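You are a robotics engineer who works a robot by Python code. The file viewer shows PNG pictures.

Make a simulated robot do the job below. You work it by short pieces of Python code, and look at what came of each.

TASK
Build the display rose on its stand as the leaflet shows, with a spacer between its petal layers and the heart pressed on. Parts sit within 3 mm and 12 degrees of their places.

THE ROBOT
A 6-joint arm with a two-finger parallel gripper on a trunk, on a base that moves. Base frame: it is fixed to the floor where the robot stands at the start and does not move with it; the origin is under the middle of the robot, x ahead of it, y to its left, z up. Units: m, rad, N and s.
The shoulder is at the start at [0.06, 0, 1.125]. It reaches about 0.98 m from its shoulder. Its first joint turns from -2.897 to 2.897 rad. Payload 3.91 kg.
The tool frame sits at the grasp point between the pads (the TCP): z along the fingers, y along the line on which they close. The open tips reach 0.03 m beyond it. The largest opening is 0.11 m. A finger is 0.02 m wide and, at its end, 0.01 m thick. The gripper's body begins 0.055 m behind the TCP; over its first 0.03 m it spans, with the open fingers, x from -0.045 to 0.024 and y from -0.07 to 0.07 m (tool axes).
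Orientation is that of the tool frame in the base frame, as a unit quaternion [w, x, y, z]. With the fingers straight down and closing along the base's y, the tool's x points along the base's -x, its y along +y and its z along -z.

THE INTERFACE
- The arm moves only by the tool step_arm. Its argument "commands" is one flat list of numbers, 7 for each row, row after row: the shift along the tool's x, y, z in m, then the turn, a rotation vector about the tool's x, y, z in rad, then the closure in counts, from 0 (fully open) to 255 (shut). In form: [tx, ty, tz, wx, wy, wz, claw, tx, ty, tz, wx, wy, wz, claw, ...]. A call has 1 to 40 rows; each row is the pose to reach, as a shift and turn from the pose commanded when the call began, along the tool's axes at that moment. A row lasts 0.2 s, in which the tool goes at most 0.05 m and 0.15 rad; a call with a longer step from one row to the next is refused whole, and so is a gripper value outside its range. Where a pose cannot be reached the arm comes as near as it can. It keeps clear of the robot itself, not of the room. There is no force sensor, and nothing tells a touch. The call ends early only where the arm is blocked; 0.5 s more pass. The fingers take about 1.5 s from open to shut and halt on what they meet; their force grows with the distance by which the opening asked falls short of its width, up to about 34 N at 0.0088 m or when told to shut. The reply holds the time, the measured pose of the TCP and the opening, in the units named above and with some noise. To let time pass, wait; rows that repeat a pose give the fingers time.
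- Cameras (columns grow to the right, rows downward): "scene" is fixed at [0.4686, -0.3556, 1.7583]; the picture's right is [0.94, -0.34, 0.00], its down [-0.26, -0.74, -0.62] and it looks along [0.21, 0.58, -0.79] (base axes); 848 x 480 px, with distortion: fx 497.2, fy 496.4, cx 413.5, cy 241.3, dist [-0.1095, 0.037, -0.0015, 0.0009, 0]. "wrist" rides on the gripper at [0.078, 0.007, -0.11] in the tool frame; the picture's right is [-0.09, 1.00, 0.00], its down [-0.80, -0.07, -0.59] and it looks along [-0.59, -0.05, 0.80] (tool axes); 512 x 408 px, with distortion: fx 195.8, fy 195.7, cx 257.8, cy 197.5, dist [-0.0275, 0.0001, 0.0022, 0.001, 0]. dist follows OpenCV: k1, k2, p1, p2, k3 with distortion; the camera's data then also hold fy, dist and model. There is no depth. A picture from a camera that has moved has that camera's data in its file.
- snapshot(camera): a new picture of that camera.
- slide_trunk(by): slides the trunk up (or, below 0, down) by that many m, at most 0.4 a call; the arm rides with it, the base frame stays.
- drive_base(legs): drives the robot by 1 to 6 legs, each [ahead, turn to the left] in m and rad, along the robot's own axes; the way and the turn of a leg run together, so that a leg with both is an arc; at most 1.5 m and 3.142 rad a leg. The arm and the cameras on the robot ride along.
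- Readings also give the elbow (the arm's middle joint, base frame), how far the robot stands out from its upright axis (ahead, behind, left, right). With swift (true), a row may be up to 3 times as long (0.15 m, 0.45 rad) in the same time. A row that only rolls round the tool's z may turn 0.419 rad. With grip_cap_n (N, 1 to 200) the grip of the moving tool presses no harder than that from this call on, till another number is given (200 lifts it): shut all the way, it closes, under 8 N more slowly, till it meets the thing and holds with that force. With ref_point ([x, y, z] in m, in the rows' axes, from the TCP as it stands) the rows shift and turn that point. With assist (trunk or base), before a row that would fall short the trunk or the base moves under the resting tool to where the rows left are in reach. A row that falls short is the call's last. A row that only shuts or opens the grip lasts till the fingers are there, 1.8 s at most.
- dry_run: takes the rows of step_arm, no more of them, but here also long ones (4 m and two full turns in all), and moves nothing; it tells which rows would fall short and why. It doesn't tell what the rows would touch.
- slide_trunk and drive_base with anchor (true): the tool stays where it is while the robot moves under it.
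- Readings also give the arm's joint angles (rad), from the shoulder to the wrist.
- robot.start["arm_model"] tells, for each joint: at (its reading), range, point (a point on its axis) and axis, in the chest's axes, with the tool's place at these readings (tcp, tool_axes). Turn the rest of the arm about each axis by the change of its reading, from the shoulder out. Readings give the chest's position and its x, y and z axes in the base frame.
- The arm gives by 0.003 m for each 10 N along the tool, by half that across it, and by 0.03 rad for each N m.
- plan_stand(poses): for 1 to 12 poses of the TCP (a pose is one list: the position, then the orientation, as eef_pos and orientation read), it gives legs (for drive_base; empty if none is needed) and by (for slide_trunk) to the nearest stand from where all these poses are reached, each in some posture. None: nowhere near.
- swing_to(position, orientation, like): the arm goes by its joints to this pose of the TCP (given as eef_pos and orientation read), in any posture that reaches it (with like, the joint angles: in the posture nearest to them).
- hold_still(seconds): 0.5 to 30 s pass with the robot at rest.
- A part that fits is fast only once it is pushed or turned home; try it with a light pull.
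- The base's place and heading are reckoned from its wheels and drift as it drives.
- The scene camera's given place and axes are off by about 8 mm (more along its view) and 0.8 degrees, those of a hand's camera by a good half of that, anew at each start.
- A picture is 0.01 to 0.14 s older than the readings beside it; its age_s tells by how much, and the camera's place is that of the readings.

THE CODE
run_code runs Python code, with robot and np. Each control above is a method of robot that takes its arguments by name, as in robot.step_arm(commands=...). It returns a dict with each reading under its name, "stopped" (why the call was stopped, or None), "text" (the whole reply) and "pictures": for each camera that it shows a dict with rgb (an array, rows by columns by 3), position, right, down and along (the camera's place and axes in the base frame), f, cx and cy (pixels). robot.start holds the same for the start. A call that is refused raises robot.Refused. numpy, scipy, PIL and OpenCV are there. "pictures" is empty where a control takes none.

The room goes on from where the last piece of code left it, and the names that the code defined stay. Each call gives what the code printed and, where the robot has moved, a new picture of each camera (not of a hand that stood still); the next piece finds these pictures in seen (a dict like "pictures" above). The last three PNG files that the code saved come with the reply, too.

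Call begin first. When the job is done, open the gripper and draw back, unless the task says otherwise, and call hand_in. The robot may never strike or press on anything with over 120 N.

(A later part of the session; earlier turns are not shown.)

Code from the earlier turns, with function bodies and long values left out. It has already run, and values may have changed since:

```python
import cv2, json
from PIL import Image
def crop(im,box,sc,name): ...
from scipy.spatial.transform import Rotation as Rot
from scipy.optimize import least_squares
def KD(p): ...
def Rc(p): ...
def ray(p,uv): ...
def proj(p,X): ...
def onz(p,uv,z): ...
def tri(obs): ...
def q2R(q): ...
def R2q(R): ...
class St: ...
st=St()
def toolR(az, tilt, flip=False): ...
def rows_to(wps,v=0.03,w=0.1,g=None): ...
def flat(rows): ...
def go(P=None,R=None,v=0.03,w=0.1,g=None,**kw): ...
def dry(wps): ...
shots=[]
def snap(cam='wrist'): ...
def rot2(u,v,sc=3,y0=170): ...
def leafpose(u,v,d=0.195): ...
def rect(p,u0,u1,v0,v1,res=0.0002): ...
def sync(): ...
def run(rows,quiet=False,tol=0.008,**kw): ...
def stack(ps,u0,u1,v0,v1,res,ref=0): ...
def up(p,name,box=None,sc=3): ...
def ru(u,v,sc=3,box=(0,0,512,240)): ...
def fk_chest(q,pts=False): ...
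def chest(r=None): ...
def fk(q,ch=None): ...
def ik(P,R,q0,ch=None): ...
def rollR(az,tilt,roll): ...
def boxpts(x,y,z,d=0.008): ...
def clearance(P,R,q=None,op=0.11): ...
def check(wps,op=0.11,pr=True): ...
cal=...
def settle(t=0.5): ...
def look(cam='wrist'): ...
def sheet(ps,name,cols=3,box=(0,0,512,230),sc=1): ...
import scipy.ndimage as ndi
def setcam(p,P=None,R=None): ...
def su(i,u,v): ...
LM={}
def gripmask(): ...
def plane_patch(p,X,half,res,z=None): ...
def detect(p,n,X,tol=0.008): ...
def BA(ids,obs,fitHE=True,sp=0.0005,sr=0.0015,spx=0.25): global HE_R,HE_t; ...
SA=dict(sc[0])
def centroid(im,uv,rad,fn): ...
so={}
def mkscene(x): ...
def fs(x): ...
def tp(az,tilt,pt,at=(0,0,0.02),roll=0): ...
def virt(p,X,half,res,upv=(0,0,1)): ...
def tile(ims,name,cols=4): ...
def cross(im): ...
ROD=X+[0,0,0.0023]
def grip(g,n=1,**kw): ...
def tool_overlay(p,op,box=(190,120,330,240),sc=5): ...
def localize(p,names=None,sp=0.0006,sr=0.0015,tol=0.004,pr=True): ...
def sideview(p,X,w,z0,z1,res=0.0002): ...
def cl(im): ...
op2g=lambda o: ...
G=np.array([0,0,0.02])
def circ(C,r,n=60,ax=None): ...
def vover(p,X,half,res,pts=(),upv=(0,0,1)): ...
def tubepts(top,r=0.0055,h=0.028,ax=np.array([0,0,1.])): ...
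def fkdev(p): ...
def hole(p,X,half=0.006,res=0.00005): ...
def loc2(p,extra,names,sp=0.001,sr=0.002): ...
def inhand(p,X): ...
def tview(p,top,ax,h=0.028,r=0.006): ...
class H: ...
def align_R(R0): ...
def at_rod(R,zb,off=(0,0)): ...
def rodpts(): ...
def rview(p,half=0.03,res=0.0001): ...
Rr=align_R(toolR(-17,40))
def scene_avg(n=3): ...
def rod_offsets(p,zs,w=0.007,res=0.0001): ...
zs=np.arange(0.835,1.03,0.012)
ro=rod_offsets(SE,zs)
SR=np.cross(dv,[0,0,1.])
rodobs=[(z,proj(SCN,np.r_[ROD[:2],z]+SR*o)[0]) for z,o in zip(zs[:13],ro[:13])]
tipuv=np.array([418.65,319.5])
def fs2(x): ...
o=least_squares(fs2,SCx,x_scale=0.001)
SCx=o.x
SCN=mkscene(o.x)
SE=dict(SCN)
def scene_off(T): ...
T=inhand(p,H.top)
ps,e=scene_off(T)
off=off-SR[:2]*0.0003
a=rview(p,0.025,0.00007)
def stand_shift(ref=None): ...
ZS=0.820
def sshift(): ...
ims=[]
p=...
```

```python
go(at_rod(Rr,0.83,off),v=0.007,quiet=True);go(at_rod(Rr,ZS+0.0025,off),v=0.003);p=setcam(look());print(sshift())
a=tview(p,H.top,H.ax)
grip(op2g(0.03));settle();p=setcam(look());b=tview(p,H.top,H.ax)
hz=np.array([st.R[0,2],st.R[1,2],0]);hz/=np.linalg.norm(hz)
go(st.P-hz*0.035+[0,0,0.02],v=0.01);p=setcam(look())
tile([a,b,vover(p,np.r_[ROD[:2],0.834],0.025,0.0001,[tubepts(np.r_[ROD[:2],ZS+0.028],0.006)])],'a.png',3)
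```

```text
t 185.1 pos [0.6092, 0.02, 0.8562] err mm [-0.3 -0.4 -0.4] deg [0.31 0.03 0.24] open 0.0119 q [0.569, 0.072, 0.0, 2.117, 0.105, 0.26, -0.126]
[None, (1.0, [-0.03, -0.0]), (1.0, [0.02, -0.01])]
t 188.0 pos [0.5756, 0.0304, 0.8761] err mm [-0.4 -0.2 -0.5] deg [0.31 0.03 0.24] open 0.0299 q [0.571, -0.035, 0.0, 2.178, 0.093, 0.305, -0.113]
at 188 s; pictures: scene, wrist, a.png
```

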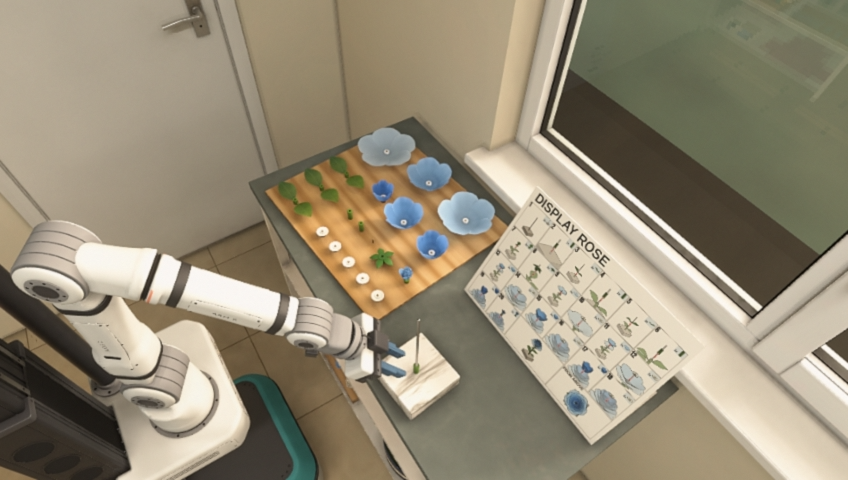

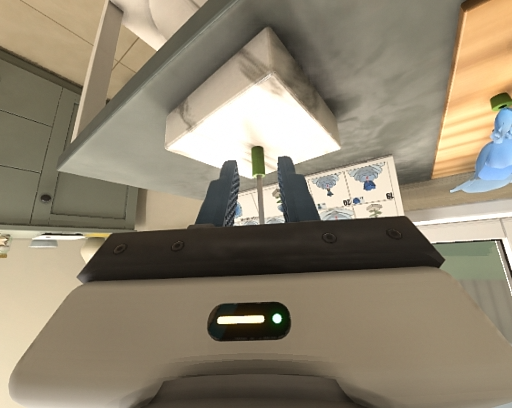

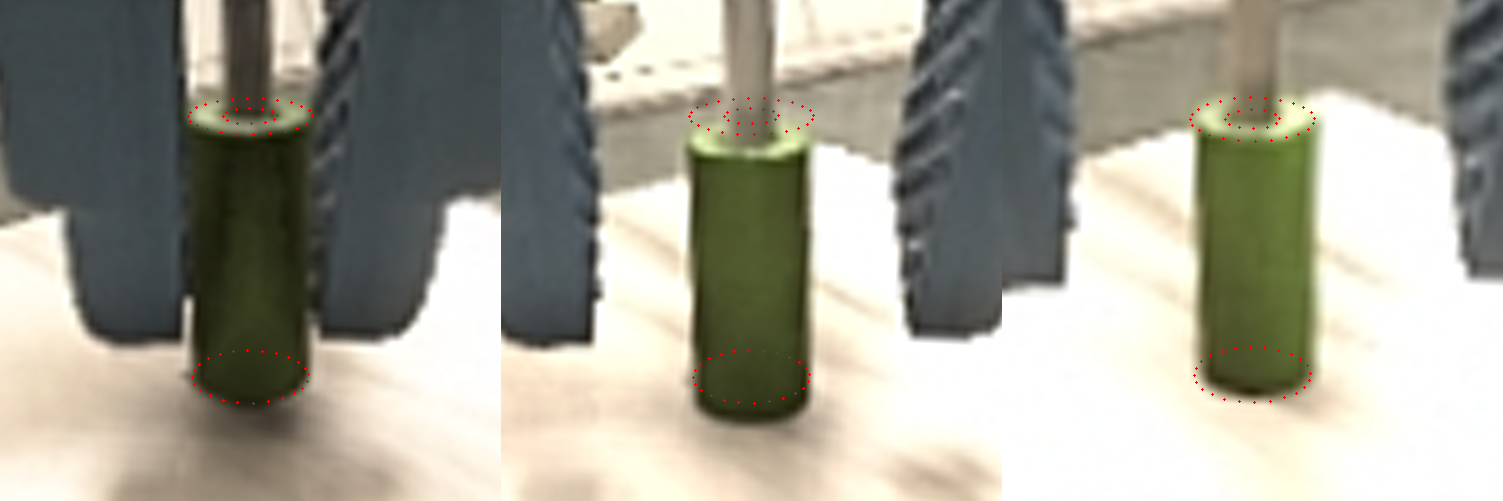

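```python
go(st.P-hz*0.03+[0,0,0.08],quiet=True)
lp=[([0.53,0.25,0.98],toolR(10,30)),([0.54,0.585,0.89],toolR(19,0)),([0.62,0.61,0.89],toolR(19,0)),([0.68,0.64,0.90],toolR(19,10)),([0.60,0.61,0.87],toolR(19,40)),([0.51,0.58,0.87],toolR(19,35))]
check(lp,0.03)
run(rows_to(lp[:1]),quiet=True);grip(0)
LS=[]
for P,R in lp[1:]:
    go(P,R,quiet=True);settle(0.8);p=look();localize(p);LS.append(p)
ims=[]
for p,n in zip(LS[:3],('L1','L2','L3')):
    ims.append(cross(plane_patch(p,LM[n],0.095,0.0004,0.808)[0]))
tile(ims,'a.png',3);sheet(LS,'b.png',2,sc=1.5)
```

```text
{'body_rod': 0.085, 'body_z': 0.869, 'fing_rod': 0.059, 'fing_z': 0.84, 'arm_rod': 0.172, 'dq': np.float64(0.29), 'err': np.float64(0.0), 'j6': np.float64(0.55)} [-0.66  0.21  0.    1.88 -0.57  0.61  0.97]
loc ['s4', 's5', 'T1', 'T2', 'cal', 'L2', 'L3'] [-0.4  1.3 -1.1  0.1  1.3  2.2] rms 0.13
loc ['T1', 'T2'] [-0.  -0.3  0.1 -0.1  0.1  0.3] rms 0.07
loc ['P1'] [-0.3 -0.3 -0.4 -0.2  0.4 -0.1] rms 0.06
loc [] [0. 0. 0. 0. 0. 0.] rms None
loc ['s5', 'L1', 'L2'] [-2.  -0.  -0.3  1.4 -0.4 -0.4] rms 0.21
at 204 s; pictures: scene, wrist, a.png, b.png
```

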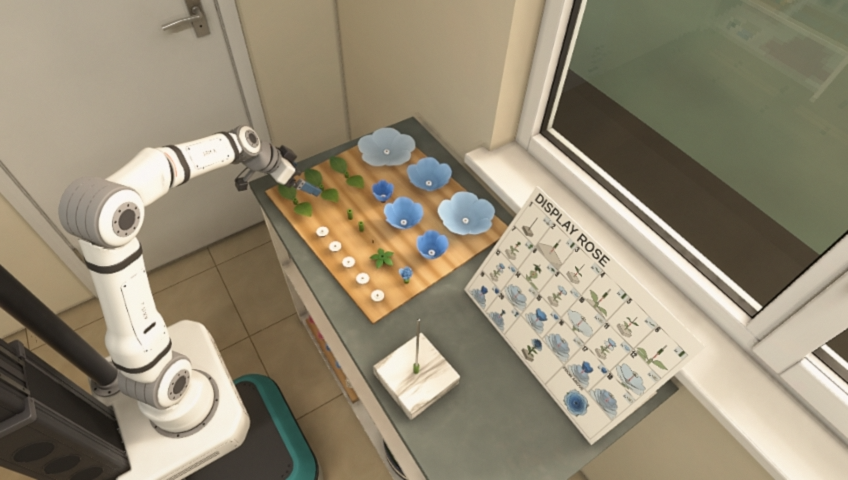

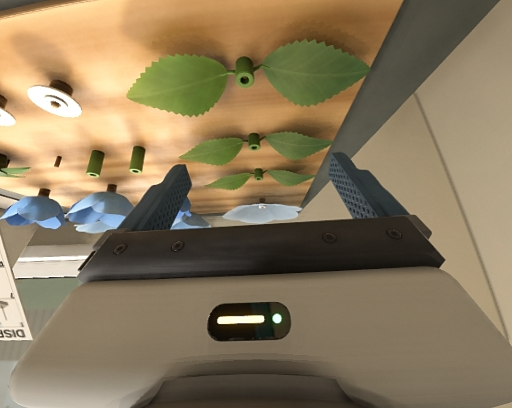

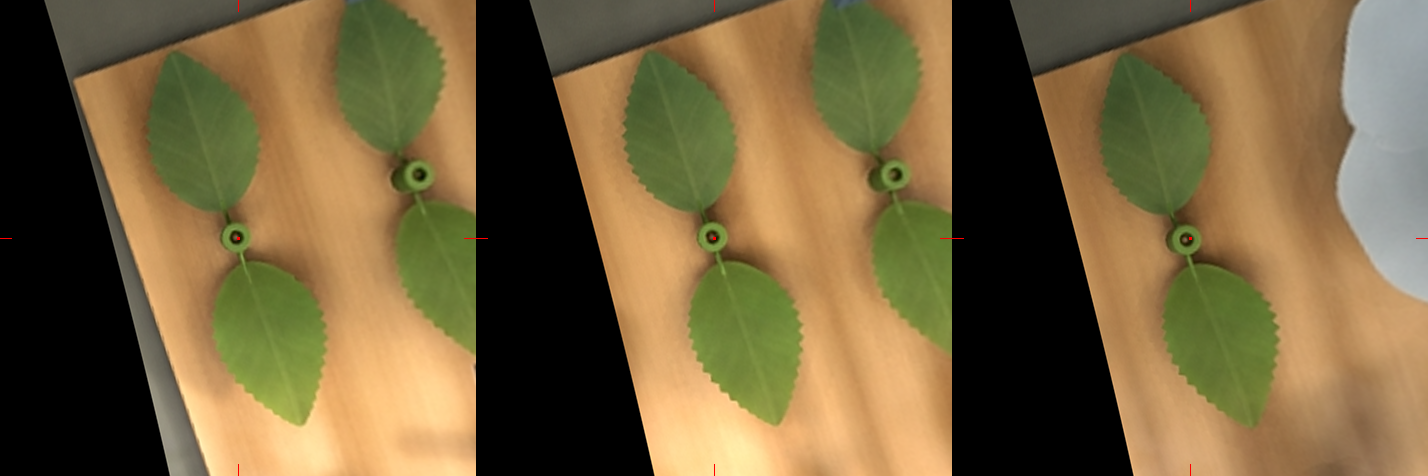

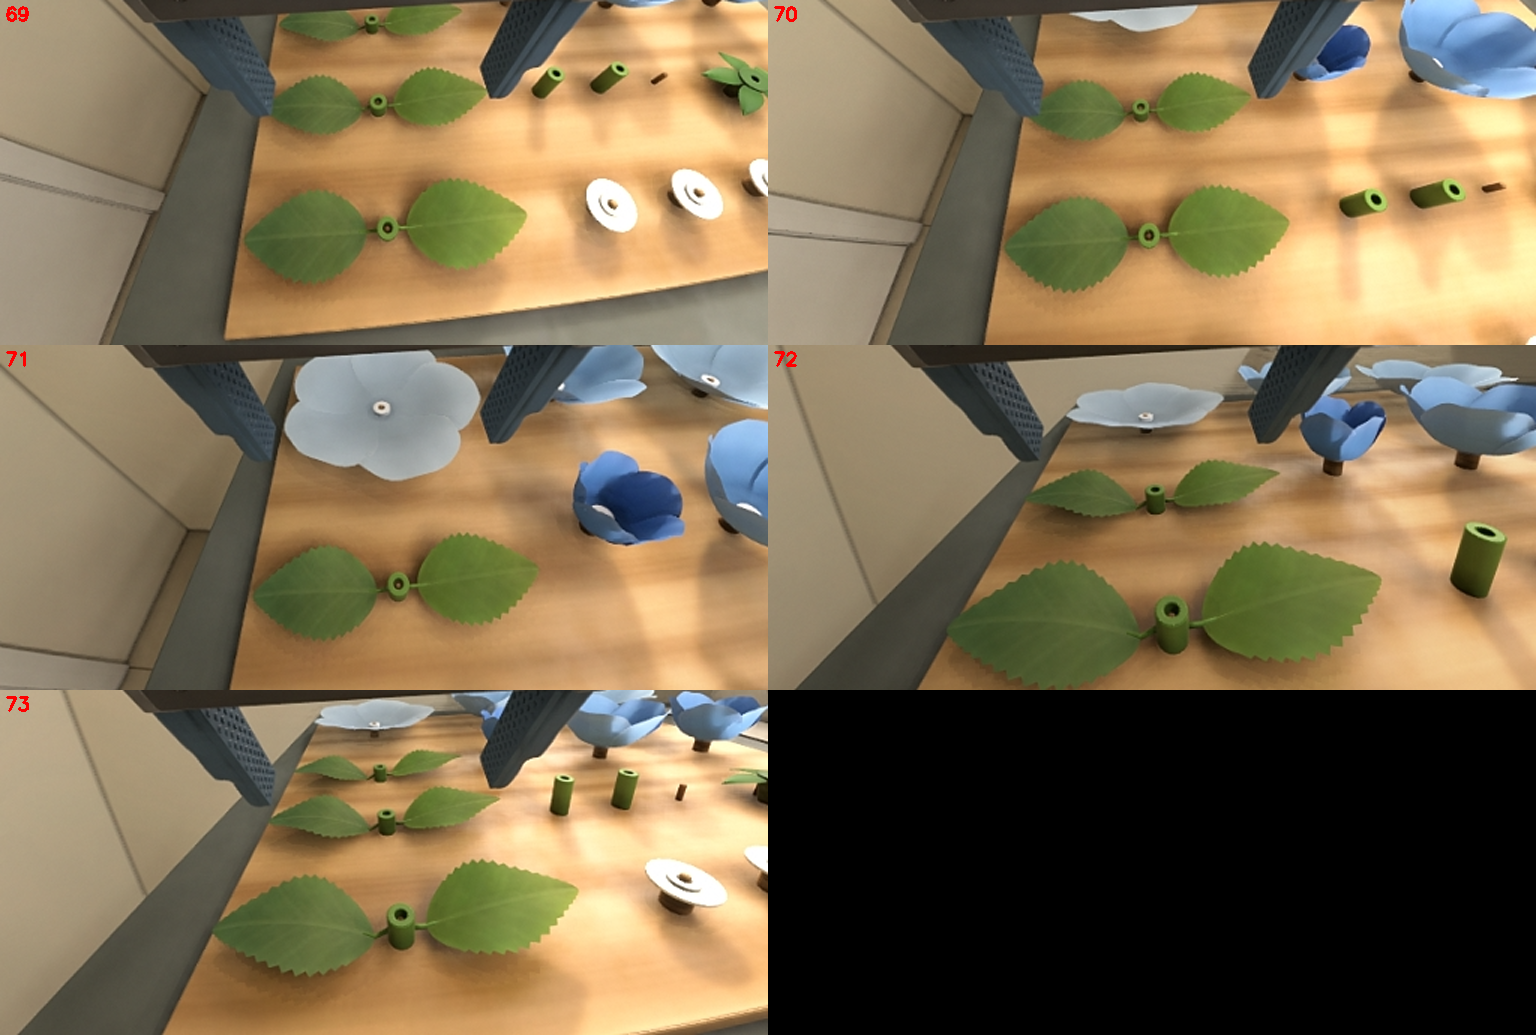

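```python
def polar_over(im,res,rs=(),a0=19):
    im=im.copy();c=im.shape[0]//2
    for a in range(0,360,90):
        t=np.radians(a+a0);cv2.line(im,(int(c+0.8*c*np.cos(t)),int(c-0.8*c*np.sin(t))),(int(c+c*np.cos(t)),int(c-c*np.sin(t))),(255,0,0),1)
    for r in rs: 
        for t in np.radians(np.arange(0,360,10)): cv2.circle(im,(int(round(c+r/res*np.cos(t))),int(round(c-r/res*np.sin(t)))),1,(255,255,0),-1)
    return im
ims=[]
for p,n,z,h in [(LS[2],'P1',0.822,0.095),(shots[29],'P2',0.835,0.095),(shots[29],'P3',0.845,0.095),(shots[28],'P4',0.845,0.06),(shots[29],'P5',0.845,0.06),(shots[27],'P6',0.84,0.06),(shots[30],'cal',0.803,0.04),(shots[23],'cal',0.803,0.04),(shots[35],'cal',0.803,0.04)]:
    ims.append(polar_over(plane_patch(p,LM[n],h,h/230,z)[0][:460,:460],h/230))
tile(ims,'a.png',3)
```

```text
at 204 s; pictures: a.png
```

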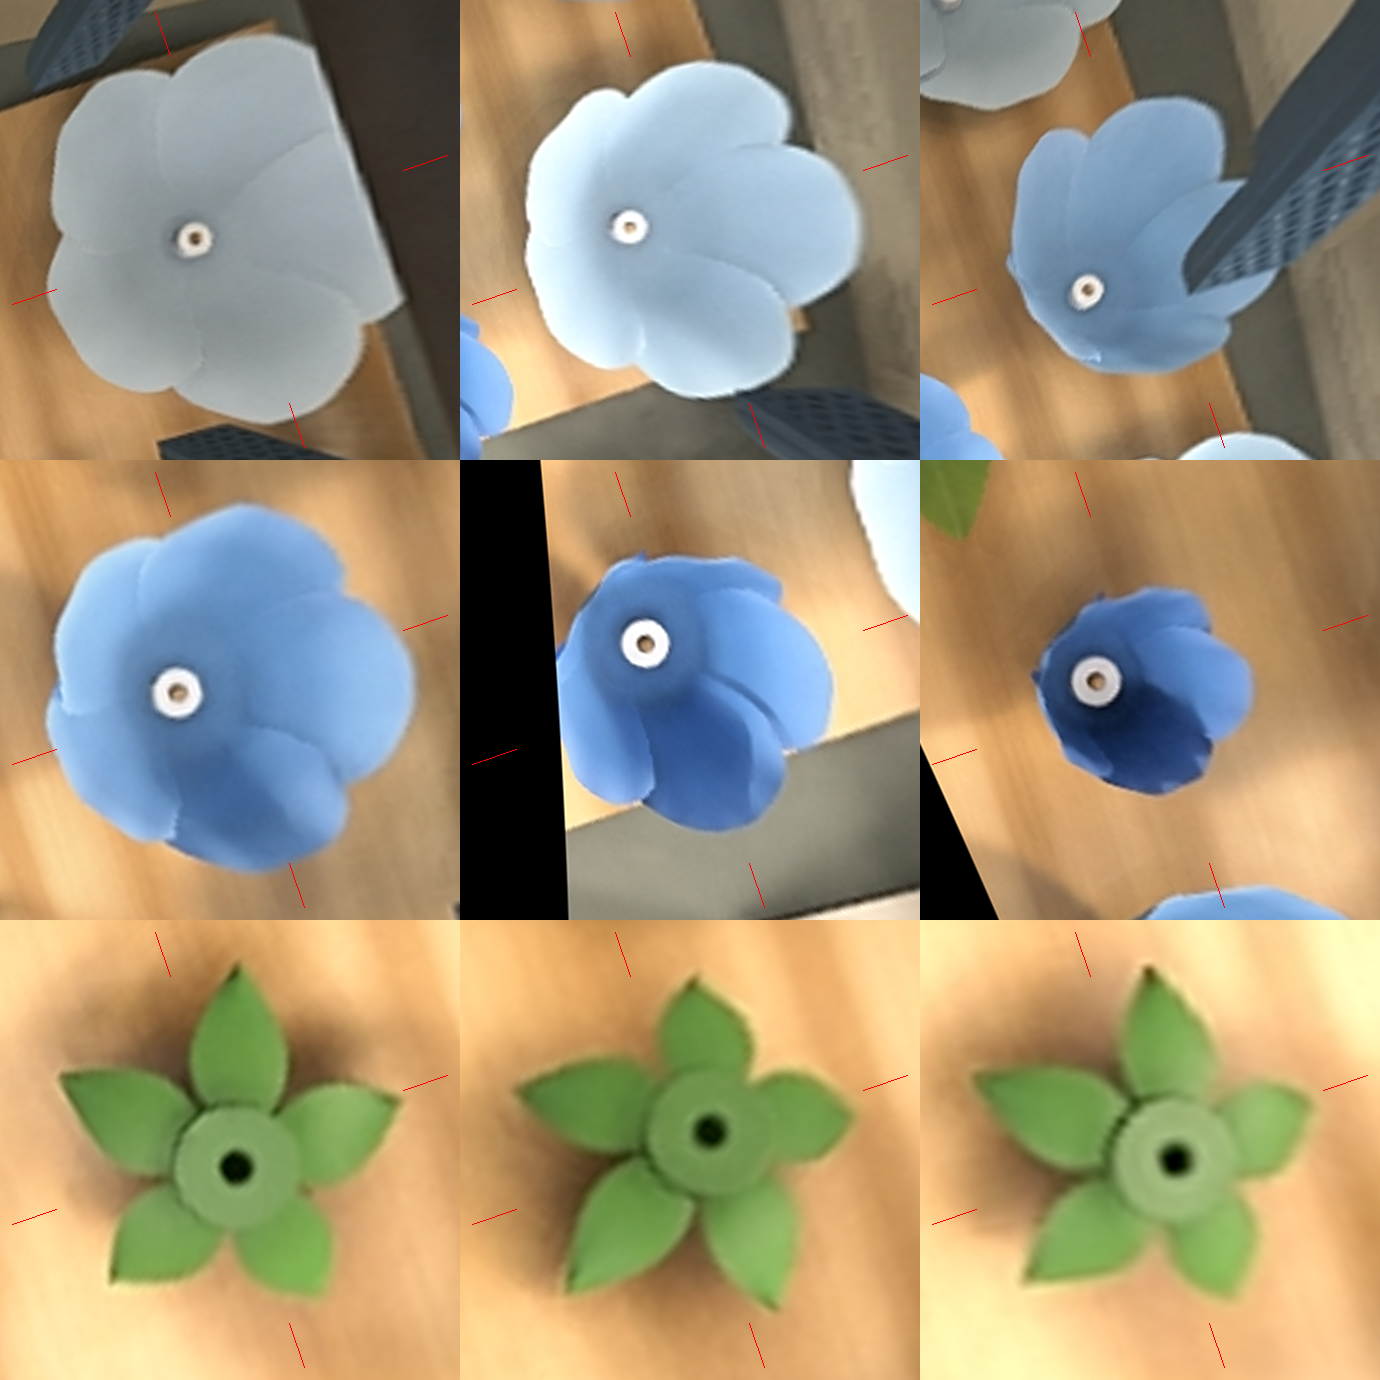

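```python
def s2(i,u,v):
    k=i-69;return shots[i],ru(u-768*(k%2),v-345*(k//2),1.5,(0,0,512,230))
for n,o in dict(tipL=[(69,245,240),(73,213,931)],tipR=[(69,526,216),(73,578,890)],hub=[(69,387,227),(73,401,914)],baseL=[(69,366,230),(73,376,936)],baseR=[(69,407,226),(73,427,926)],
  tipL2=[(70,1005,245),(72,947,631),(73,270,822)],tipR2=[(70,1289,222),(72,1381,580),(73,499,798)],hub2=[(70,1149,235),(72,1172,609),(73,387,815)],baseL2=[(70,1128,238),(72,1141,636)],baseR2=[(70,1169,233),(72,1203,624)]).items():
    X,e=tri([s2(*a) for a in o]);print(n,X,e)
# refit landmarks with the new pictures
ids=list(range(21,39))+[69,70,71,72,73]
obs=[]
for i in ids:
    for n,X in LM.items():
        if n=='T3' and i>60: continue
        r=detect(shots[i],n,X,0.003)
        if r is not None: obs.append((i,n,r[0],r[1]))
for i,n in [(69,'L1'),(70,'L2'),(71,'L3'),(72,'L2'),(70,'L3'),(72,'L3')]:
    if not any(o[0]==i and o[1]==n for o in obs):
        p=shots[i];im,W,UV=plane_patch(p,LM[n],0.006,0.0001);f=im.astype(float);m=ndi.binary_fill_holes(cv2.GaussianBlur(f[...,1],(0,0),2)<0.62*np.percentile(f[...,1],70));lab,_=ndi.label(m);m=lab==lab[60,60]
        print(i,n,np.sqrt(m.sum()/np.pi)*0.1)
        if 2<np.sqrt(m.sum()/np.pi)*0.1<3.2: obs.append((i,n,proj(p,W[m].mean(0))[0],0))
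res,d=BA(ids,obs,sp=0.0007)
for n in LM: print(n,LM[n],sum(o[1]==n for o in obs))
```

```text
tipL [0.4569 0.6434 0.801 ] [0.0, 0.0]
tipR [0.5085 0.4914 0.8063] [0.0, 0.0]
hub [0.4841 0.5673 0.801 ] [0.0002, 0.0002]
baseL [0.4804 0.5788 0.7884] [0.0007, 0.0007]
baseR [0.4883 0.556  0.7916] [0.0001, 0.0001]
tipL2 [0.5344 0.6702 0.8002] [0.0007, 0.0007, 0.0013]
tipR2 [0.5853 0.5174 0.8063] [0.0003, 0.0005, 0.0004]
hub2 [0.5607 0.5932 0.8001] [0.0008, 0.002, 0.0015]
baseL2 [0.5558 0.6047 0.7926] [0.0004, 0.0004]
baseR2 [0.5641 0.5823 0.7946] [0.0001, 0.0001]
69 L1 2.8299605538565684
70 L2 2.7897449197361546
71 L3 2.8034034832463544
72 L2 5.847737260917648
70 L3 2.3863285322494923
72 L3 5.355047865920314
n 144 rms px 0.09 HE [-0.0054 -0.0012  0.0017  0.0058  0.0054 -0.0085] sd [0.0004 0.0003 0.0007 0.0012 0.0012 0.0011] pose sd [0.0005 0.0006 0.0005 0.0007 0.0004 0.0015]
s1 [0.6033 0.2202 0.804 ] 8
s2 [0.5846 0.275  0.804 ] 11
s3 [0.5656 0.3297 0.8038] 11
s4 [0.547  0.3845 0.8034] 12
s5 [0.5282 0.4393 0.8033] 10
T1 [0.6071 0.4717 0.8158] 13
T2 [0.6233 0.4244 0.8158] 13
T3 [0.6395 0.3772 0.8159] 14
cal [0.6446 0.3155 0.81  ] 13
P1 [0.763  0.6612 0.806 ] 4
P2 [0.8735 0.3576 0.8062] 4
P3 [0.832  0.5082 0.8056] 3
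P4 [0.7261 0.4016 0.8058] 8
P5 [0.7575 0.2927 0.8085] 2
P6 [0.703  0.4994 0.806 ] 2
L1 [0.4844 0.5673 0.8016] 4
L2 [0.5603 0.5931 0.8015] 6
L3 [0.636  0.619  0.8016] 6
at 204 s; pictures: none, as the robot has not moved
```

```python
PSI=-71.0
def leaf_pre(n):
    P,R=tp(PSI-0.3,40,np.r_[LM[n][:2],0.8055],G)
    return P,R
P,R=leaf_pre('L3')
wps=[([0.52,0.58,0.94],toolR(10,30)),([0.58,0.6,0.94],toolR(-35,30)),(P+[0,0,0.08],R),(P+[0,0,0.02],R),(P,R)]
check(wps,0.026)
run(rows_to(wps[:3],g=op2g(0.026)),quiet=True);go(P+[0,0,0.02],R,v=0.012);settle(0.8);p=setcam(look());print((fkdev(p)*1000).round(1))
Image.fromarray(vover(p,LM['L3'],0.04,0.0001,[tubepts(LM['L3'],0.006,0.014)])).save('a.png')
```

```text
{'body_rod': 0.496, 'body_z': 0.82, 'fing_rod': 0.544, 'fing_z': 0.791, 'arm_rod': 0.436, 'dq': np.float64(0.27), 'err': np.float64(0.0157), 'j6': np.float64(0.71)} [-0.64  1.12  0.    0.46 -0.62  1.91  2.02]
STOPPED/SHORT None [-0.0086 -0.0052  0.0041] [0.0222 0.0099 0.0821] time: 208.5
eef_pos: [0.6233, 0.626, 0.9049]
orientation: [0.276, 0.518, 0.789, -0.182]
opening: 0.0474
joint angles: [-0.642, 1.058, 0.0, 0.34, -0.654, 2.004, 1.845]
elbow: [0.3459, 0.466, 0.9633]
out of reach, approached as far as the arm can: row 18 (row 18: joint 5 at its end (1 is at the shoulder); short by 0.009 m and 0.087 rad)
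joints allow a turn about the tool's z of: [1.047, -4.712]
trunk travel left (down, up): [-0.225, 0.385]
robot x, y, heading: [0.0551, 0.1692, 0.239]
stands out: [0.714, 0.26, 0.5, 0.263]
chest position: [0.0548, 0.1668, 0.8022]
chest axes: [[0.9709, 0.2395, -0.0001], [-0.2395, 0.9709, 0.0001], [0.0001, -0.0001, 1.0]]
Traceback (most recent call last):
  File "code36", line 9, in <module>
    run(rows_to(wps[:3],g=op2g(0.026)),quiet=True);go(P+[0,0,0.02],R,v=0.012);settle(0.8);p=setcam(look());print((fkdev(p)*1000).round(1))
    ~~~^^^^^^^^^^^^^^^^^^^^^^^^^^^^^^^^^^^^^^^^^^^
  File "code8", line 13, in run
    print('STOPPED/SHORT',r['stopped'],e,er,r['text']); sync(); raise RuntimeError('stopped')
                                                                ^^^^^^^^^^^^^^^^^^^^^^^^^^^^^
RuntimeError: stopped
at 209 s; pictures: scene, wrist
```

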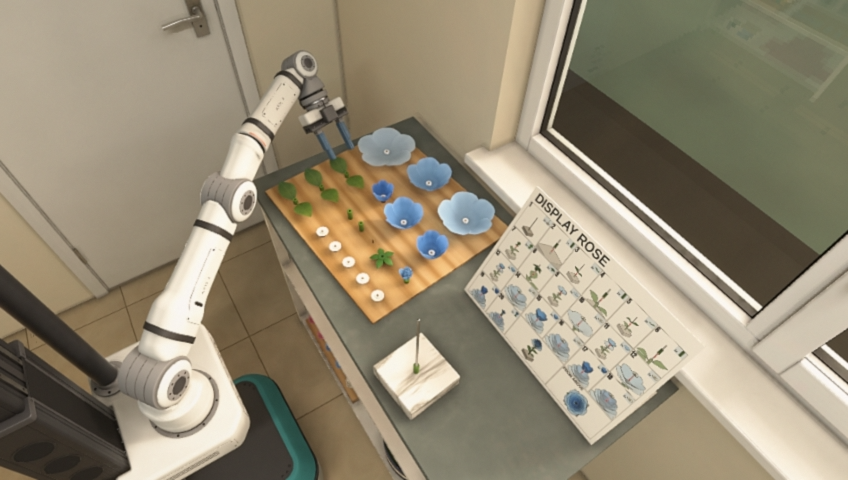

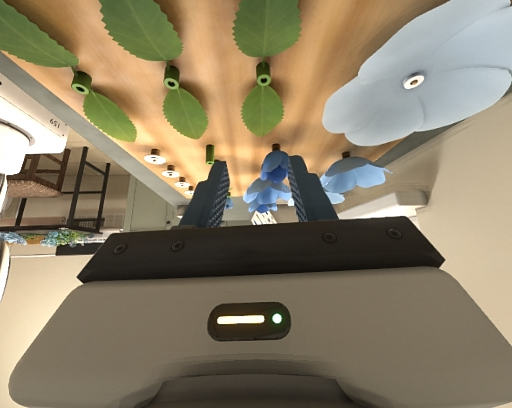

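```python
def safe(wps,op=None,rod=0.008,pr=True):
    m=check(wps,0.11*(1-st.g/255) if op is None else op,pr)
    assert m['err']<0.0005 and m['dq']<0.5 and m['body_rod']>rod and m['arm_rod']>0.02,m
    return m
LM.pop('T3')
def retie(poses,tol=0.006):
    D=[];Rd=[]
    for P,R in poses:
        go(P,R,quiet=True);settle(0.8);p=look();x=localize(p,sp=0.003,sr=0.005,tol=tol);D.append((p['cP'],p['cR'],p['tP'],p['tR']));Rd.append(p)
    def f(x):
        Rm=Rot.from_rotvec(x[3:]).as_matrix();c=np.array([0.6,0.4,0.9])
        return np.concatenate([np.r_[(Rm@(a-c)+c+x[:3]-t)/0.0006,Rot.from_matrix(Rm@A@T.T).as_rotvec()/np.array([0.0012,0.0012,0.002])] for a,A,t,T in D])
    o=least_squares(f,np.zeros(6),x_scale=0.001);print('frame shift',(o.x*1000).round(1),'rms',np.sqrt(np.mean(o.fun**2)).round(2))
    Rm=Rot.from_rotvec(o.x[3:]).as_matrix();c=np.array([0.6,0.4,0.9]);st.P=Rm@(st.P-c)+c+o.x[:3];st.R=Rm@st.R
    for p in Rd:
        p['cP']=Rm@(p['cP']-c)+c+o.x[:3];p['cR']=Rm@p['cR'];print('  read-cmd',((p['P']-p['cP'])*1000).round(1),(Rot.from_matrix(p['R']@p['cR'].T).as_rotvec()*1000).round(1))
    return Rd
st.g=0
ret=[cal[9],cal[10],cal[11],cal[1],cal[2],cal[15],cal[7],([0.62,0.42,0.93],toolR(40,10))]
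w0=[([0.6,0.58,0.93],toolR(-40,30))]
safe(w0+ret);run(rows_to(w0),quiet=True);RT=retie(ret)
```

```text
{'body_rod': 0.168, 'body_z': 0.917, 'fing_rod': 0.196, 'fing_z': 0.866, 'arm_rod': 0.204, 'dq': np.float64(0.3), 'err': np.float64(0.0), 'j6': np.float64(0.63)} [-0.18  0.31  0.    1.48  0.05  1.19 -0.29]
loc ['s1', 's2', 'cal', 'P3', 'P4'] [ 0.3  0.5  1.  -2.6  1.8 -0.7] rms 0.06
loc ['s1', 's2', 's3', 's4', 's5', 'T1', 'T2', 'cal', 'P2', 'P4'] [ 1.  -0.4  0.3 -1.   1.1 -0.9] rms 0.1
loc ['s1', 's2', 's3', 's4', 's5', 'T1', 'T2', 'cal', 'L3'] [ 1.   0.6  0.8 -0.8 -4.2 -0.6] rms 0.09
loc ['s1', 's2', 's3', 's4', 's5', 'T1', 'cal'] [ 1.   0.5  0.2 -1.5 -2.7 -2.8] rms 0.05
loc ['s1', 's2', 's3', 'T2', 'cal'] [ 0.9  1.   0.9 -2.4  1.3 -0.6] rms 0.06
loc ['s1', 's3', 'T1', 'T2', 'cal', 'L2'] [-0.3  1.7  0.5 -2.5 -1.2  2.6] rms 0.04
loc ['T1', 'T2', 'cal', 'P1', 'P2', 'P3', 'P4', 'P5', 'P6', 'L3'] [ 0.2  2.8  0.3 -3.8  1.4 -5.1] rms 0.11
loc ['s5', 'T1', 'T2', 'cal', 'P4', 'L1', 'L2'] [ 1.6 -0.1  1.3 -2.3  3.3 -2.6] rms 0.06
frame shift [ 0.8  0.8  0.6 -2.1  0.1 -1.1] rms 1.25
  read-cmd [-3.  -0.6 -0.3] [-0.4  2.4  4.8]
  read-cmd [-1.1 -1.2 -0.2] [-0.   1.6  0.2]
  read-cmd [-0.5 -0.4  0.2] [ 2.3 -2.   4.2]
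  read-cmd [-0.5 -0.1 -1.2] [ 2.6 -4.  -0.1]
  read-cmd [-0.6  0.1 -1.1] [2.4 1.2 0.8]
  read-cmd [-1.2  0.6 -0.1] [-0.3 -0.4  7.4]
  read-cmd [-1.7  2.5  0.2] [-3.1  1.  -4. ]
  read-cmd [ 0.8 -1.2  0.5] [0.5 5.5 1.9]
at 234 s; pictures: scene, wrist
```

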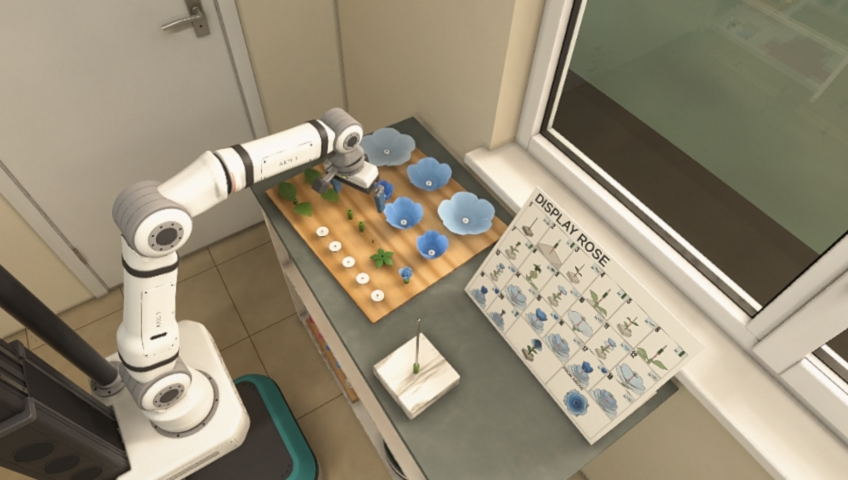

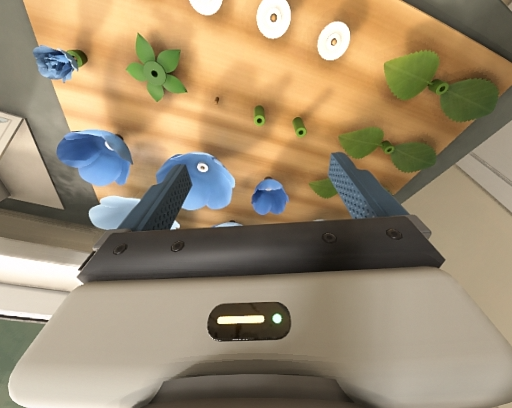

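```python
P,R=leaf_pre('L3');grip(op2g(0.026))
wps=[([0.62,0.58,0.92],toolR(-20,25)),tp(-50,35,np.r_[LM['L3'][:2],0.865],G),(P+[0,0,0.03],R),(P+[0,0,0.015],R)]
safe(wps+[(P,R)])
run(rows_to(wps[:2]),quiet=True);run(rows_to(wps[2:],0.01,0.06));settle(0.8);p=setcam(look());print((fkdev(p)*1000).round(1))
Image.fromarray(vover(p,LM['L3'],0.04,0.0001,[tubepts(LM['L3'],0.006,0.014)])).save('a.png')
```

```text
{'body_rod': 0.322, 'body_z': 0.82, 'fing_rod': 0.385, 'fing_z': 0.791, 'arm_rod': 0.329, 'dq': np.float64(0.21), 'err': np.float64(0.0015), 'j6': np.float64(1.1)} [-0.64  1.12  0.    0.46 -0.62  1.91  2.02]
Traceback (most recent call last):
  File "code38", line 4, in <module>
    safe(wps+[(P,R)])
    ~~~~^^^^^^^^^^^^^
  File "code37", line 4, in safe
    assert m['err']<0.0005 and m['dq']<0.5 and m['body_rod']>rod and m['arm_rod']>0.02,m
           ^^^^^^^^^^^^^^^^^^^^^^^^^^^^^^^^^^^^^^^^^^^^^^^^^^^^^^^^^^^^^^^^^^^^^^^^^^^
AssertionError: {'body_rod': 0.322, 'body_z': 0.82, 'fing_rod': 0.385, 'fing_z': 0.791, 'arm_rod': 0.329, 'dq': np.float64(0.21), 'err': np.float64(0.0015), 'j6': np.float64(1.1)}
at 239 s; pictures: scene, wrist
```

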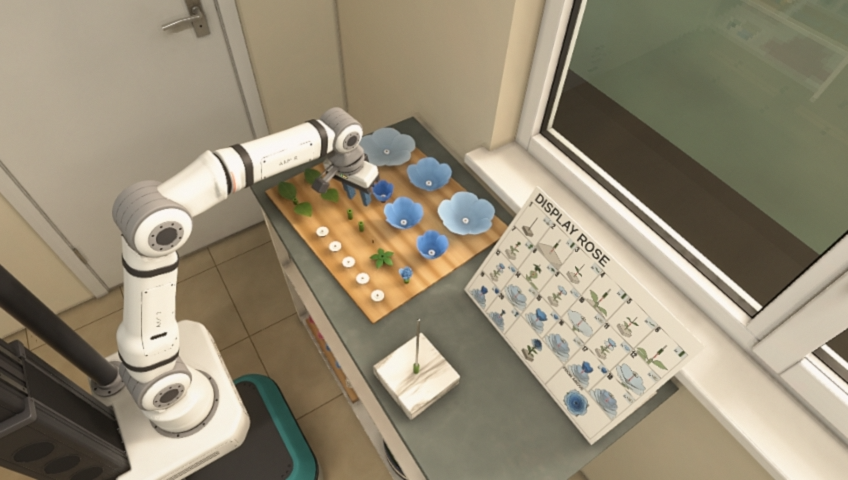

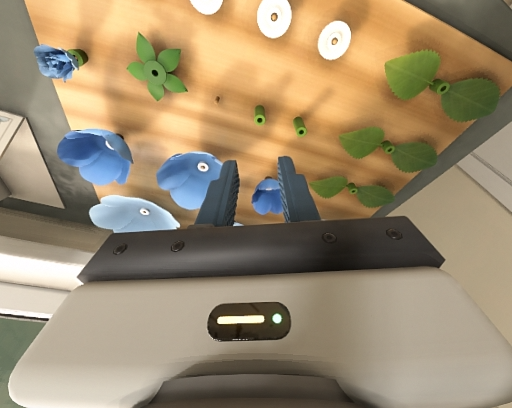

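```python
P,R=leaf_pre('L1')
wps=[([0.53,0.53,0.92],toolR(-20,25)),(P+[0,0,0.06],R),(P+[0,0,0.016],R)]
safe(wps+[(P,R)])
run(rows_to(wps[:2]),quiet=True);run(rows_to(wps[2:],0.01,0.06));settle(0.8);p=setcam(look());print((fkdev(p)*1000).round(1))
Image.fromarray(vover(p,LM['L1'],0.04,0.0001,[tubepts(LM['L1'],0.006,0.014)])).save('a.png')
```

```text
{'body_rod': 0.318, 'body_z': 0.82, 'fing_rod': 0.38, 'fing_z': 0.791, 'arm_rod': 0.329, 'dq': np.float64(0.16), 'err': np.float64(0.0), 'j6': np.float64(1.05)} [-0.77  0.63  0.    1.39 -0.52  1.61  2.37]
t 245.4 pos [0.4807, 0.5782, 0.837] err mm [ 0.5 -1.2  0.2] deg [-0.08  0.12  0.22] open 0.0256 q [-0.771, 0.607, 0.0, 1.377, -0.522, 1.635, 2.347]
[-0.1 -2.6  1.3 -0.3  2.5  4.7]
at 246 s; pictures: scene, wrist, a.png
```

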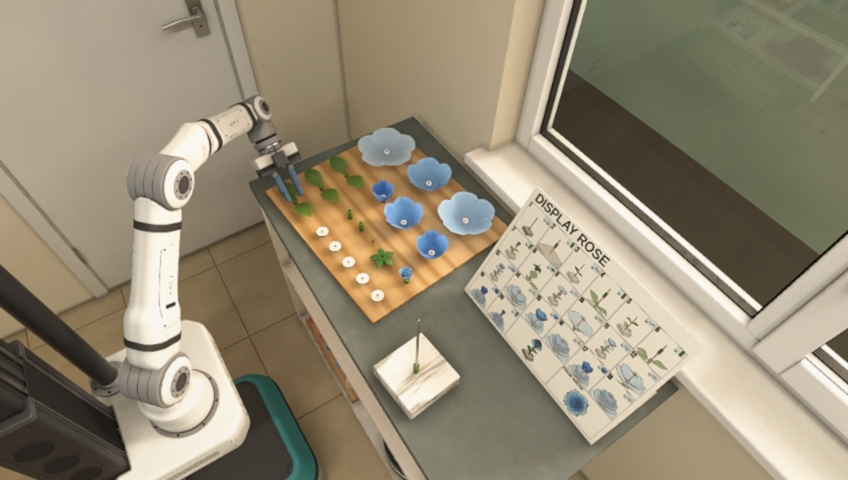

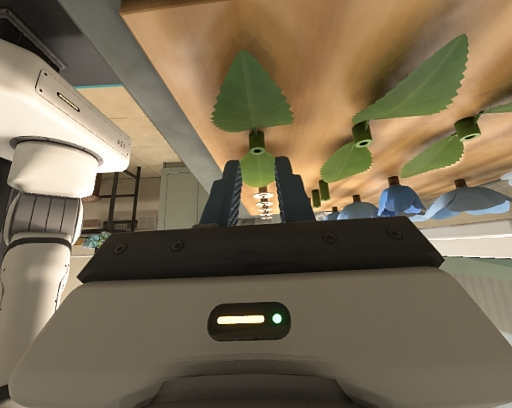

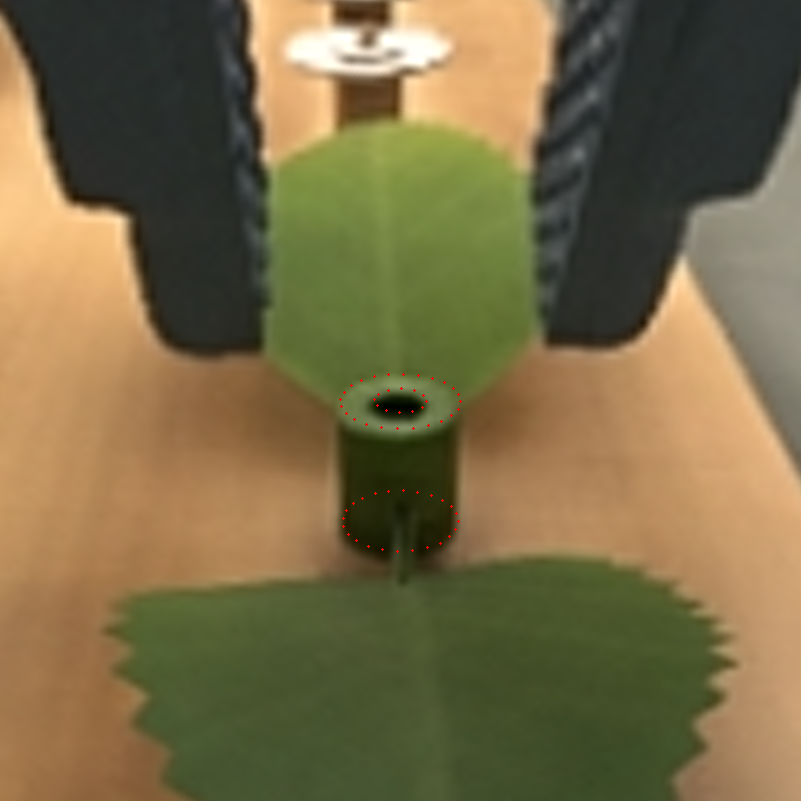

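```python
loc2(p,[(n,hole(p,LM[n])[0]) for n in ('L1','L2','L3')],[])
go(P,R,v=0.004);settle(0.8);p=setcam(look());print((fkdev(p)*1000).round(1))
loc2(p,[(n,hole(p,LM[n])[0]) for n in ('L1','L2','L3')],[]);pg=p
H.top=(LM['L1']-p['tP'])@p['tR'];H.ax=np.array([0,0,1.])@p['tR'];H.h=0.014;H.r=0.006;print(H.top,H.ax)
grip(255,grip_cap_n=8);r=settle(0.5);print(r['opening']);p1=setcam(look())
go(st.P+[0,0,0.018],v=0.004,quiet=True);go(st.P+[0,0,0.04]);settle();p2=setcam(look())
tile([tview(q,H.top,H.ax,H.h) for q in (pg,p1,p2)],'a.png',3)
```

```text
loc ['L1', 'L2', 'L3'] [ 0.1 -1.3  0.  -0.6  1.1  0.2] [ 0.3  0.4 -0.4 -0.2 -0.  -0.2]
t 247.4 pos [0.4791, 0.5795, 0.8198] err mm [-1.1  0.1 -1. ] deg [-0.12  0.14  0.3 ] open 0.0256 q [-0.773, 0.621, 0.0, 1.4, -0.522, 1.606, 2.365]
[-0.4 -3.2  1.  -3.5  2.9  4. ]
loc ['L1', 'L2', 'L3'] [-0.2 -1.3 -0.  -0.4  1.  -0.5] [ 0.   0.3  0.1 -0.2 -0.2 -0.1]
[0.0034 0.0007 0.0222] [-0.6429 -0.0011 -0.766 ]
0.0116
t 252.6 pos [0.4793, 0.5799, 0.8787] err mm [-0.9  0.5 -0.1] deg [-0.03  0.08  0.34] open 0.0116 q [-0.775, 0.579, 0.0, 1.309, -0.525, 1.721, 2.3]
at 253 s; pictures: scene, wrist, a.png
```

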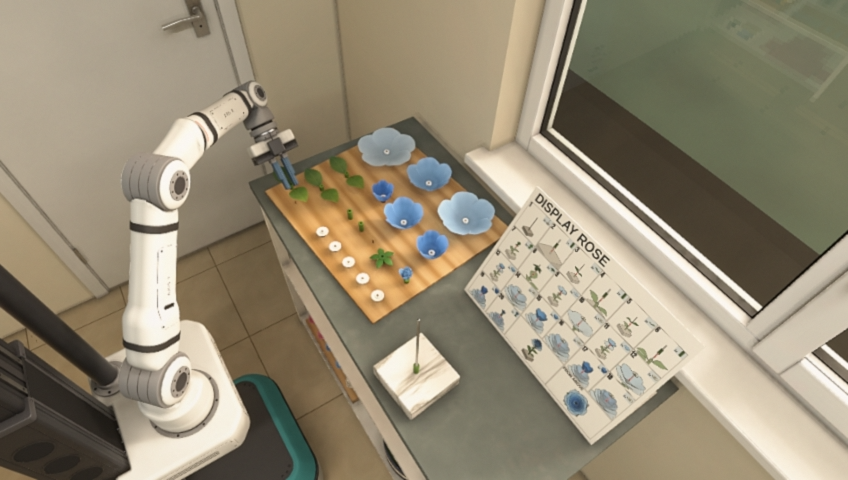

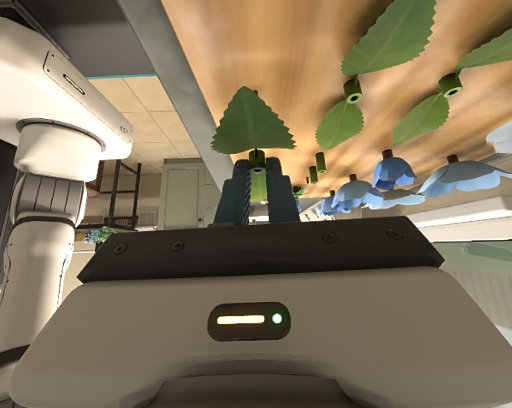

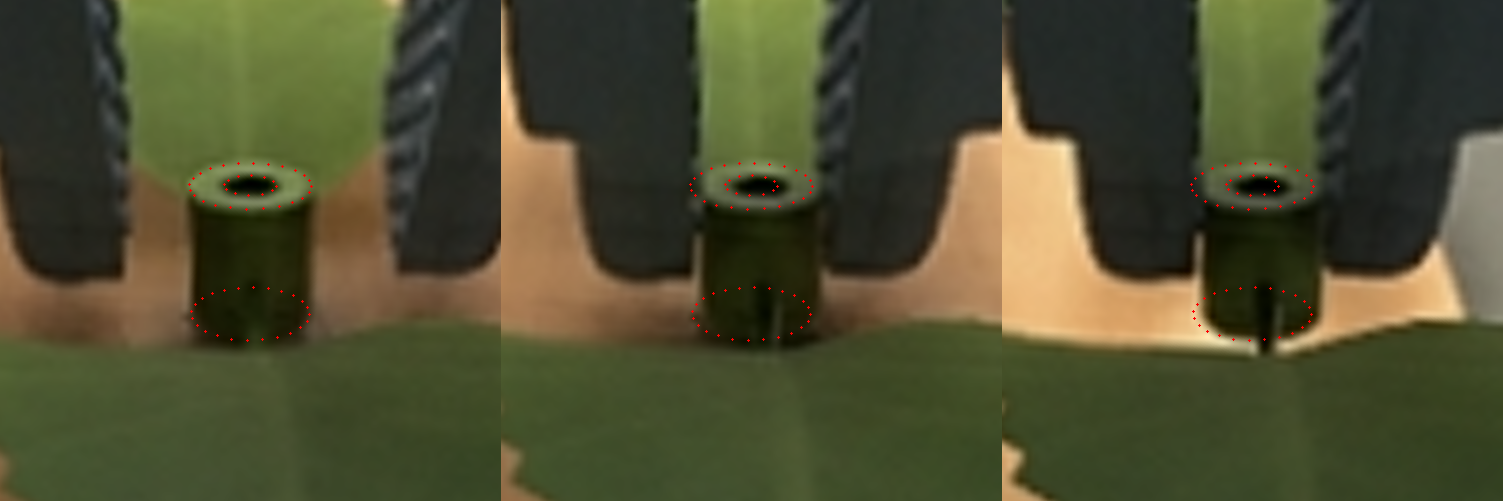

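```python
H.top[1]=-0.0002
FKB=np.array([0.0007,0.0014,-0.001]);RDB=np.array([0.0003,0,0.0004])
def devs(p):
    a=fkdev(p)[:3]+FKB;b=p['P']-p['cP']+RDB
    print('dev fk',(a*1000).round(1),'read',(b*1000).round(1));return a*0.5+b*0.2
def hover(R,off,dz=0.004,v=0.007,res=0.00008):
    go(at_rod(R,ROD[2]+dz,off),R,v=v,quiet=True);settle(1.0);p=setcam(look());d=devs(p)
    T=inhand(p,H.top);ps=scene_avg();C=np.r_[ROD[:2],T[2]]
    tile([rview(p,0.025,res),vover(ps,C,0.025,res,[circ(C,H.r,24),C])],'a.png',2);return p,ps,T
Rr=align_R(toolR(PSI,40))
wps=[([0.50,0.52,1.0],Rr),([0.56,0.25,1.09],Rr),(at_rod(Rr,ROD[2]+0.03),Rr)]
safe(wps+[(at_rod(Rr,ZS+0.028),Rr)])
run(rows_to(wps,0.025));off=np.zeros(2);p,ps,T=hover(Rr,off)
```

```text
{'body_rod': 0.013, 'body_z': 0.88, 'fing_rod': 0.0, 'fing_z': 0.852, 'arm_rod': 0.084, 'dq': np.float64(0.09), 'err': np.float64(0.0), 'j6': np.float64(0.94)} [ 0.3   0.21  0.    1.87 -0.82  0.94  1.64]
t 259.1 pos [0.6174, 0.0269, 1.098] err mm [-0.1 -0.6 -0.6] deg [-0.03  0.17 -0.02] open 0.0116 q [0.307, 0.148, 0.0, 1.351, -0.649, 1.379, 1.213]
dev fk [ 1.1 -0.1 -1.2] read [ 0.5 -0.4 -0.2]
at 261 s; pictures: scene, wrist, a.png
```

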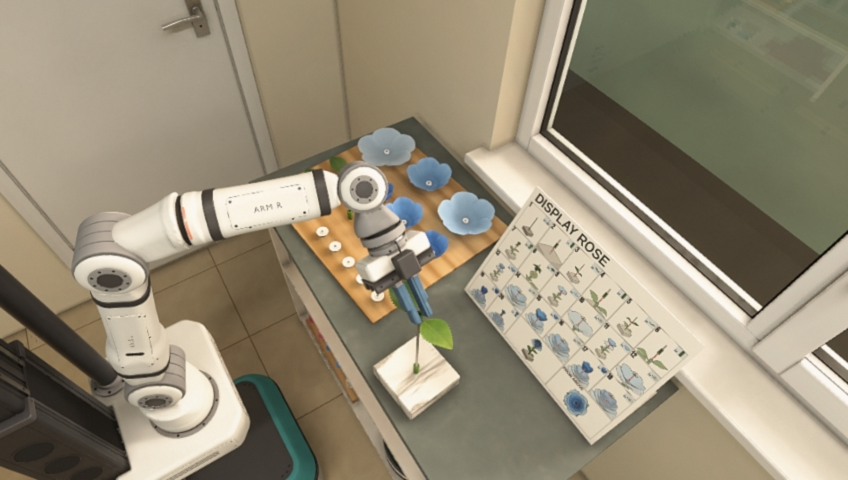

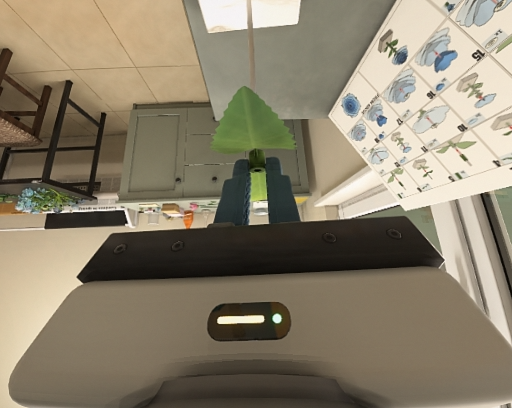

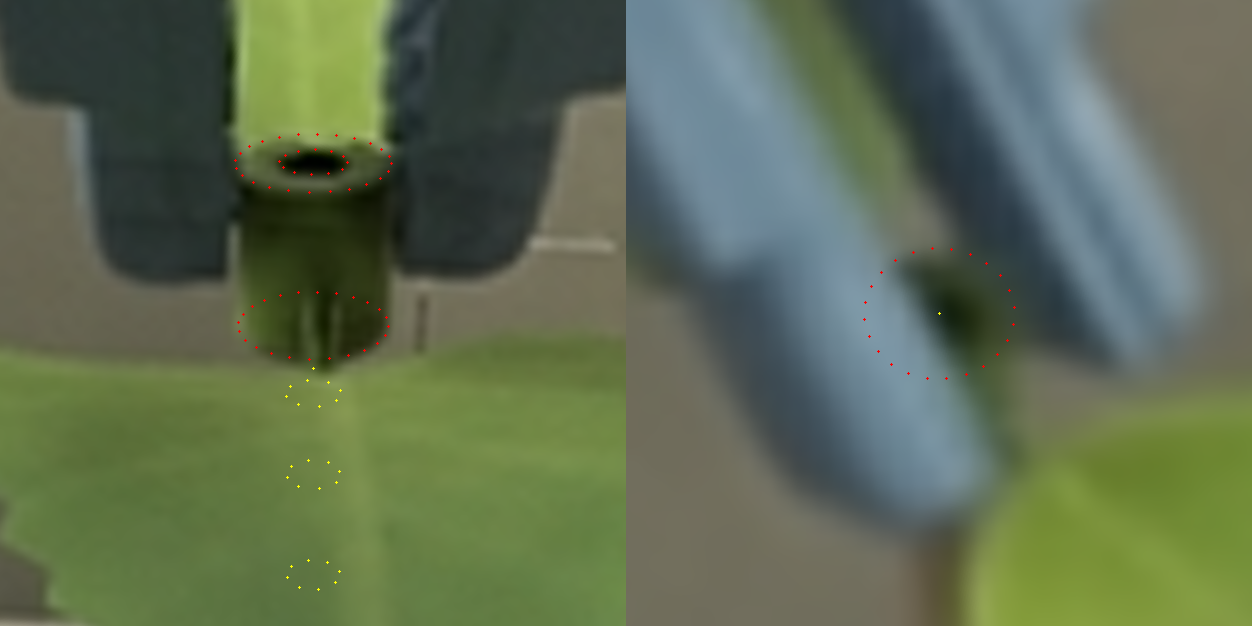

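```python
zz=np.arange(0.90,1.025,0.012)
print(zz);print('now',(rod_offsets(p,zz)*1000).round(1));print('47 ',(rod_offsets(shots[47],zz)*1000).round(1))
tile([cl(sideview(q,ROD,0.015,0.83,1.06,0.00025)) for q in (p,shots[47])],'a.png',2)
```

```text
[0.9   0.912 0.924 0.936 0.948 0.96  0.972 0.984 0.996 1.008 1.02 ]
now [ 0.2 -0.4 -0.4 -0.7 -0.4 -0.2  0.2  1.8  0.1 -0.6  4.1]
47  [ 1.3  1.3  0.1 -0.1 -0.   0.2  0.4  0.5  1.4  1.4  0.1]
at 261 s; pictures: a.png
```

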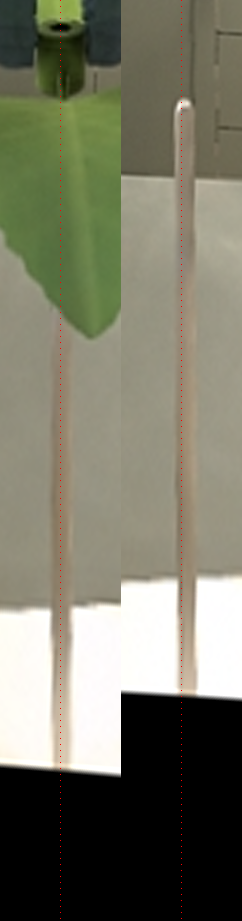

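```python
def thread(R,off,dz=-0.016,v=0.0015):
    go(at_rod(R,ROD[2]+dz,off),R,v=v,quiet=True);settle();p=setcam(look());devs(p);print(sshift(),st.last['opening'])
    Image.fromarray(rview(p,0.025,0.00007)).save('a.png');return p
off=np.array([-0.0003,0.0])
p=thread(Rr,off,-0.008)
```

```text
dev fk [ 0.2 -0.   0. ] read [-0.4  0.4  0.4]
[(1.0, [0.03, 0.02]), (1.0, [-0.0, 0.01]), (1.0, [0.02, -0.02])] 0.0116
at 264 s; pictures: scene, wrist, a.png
```

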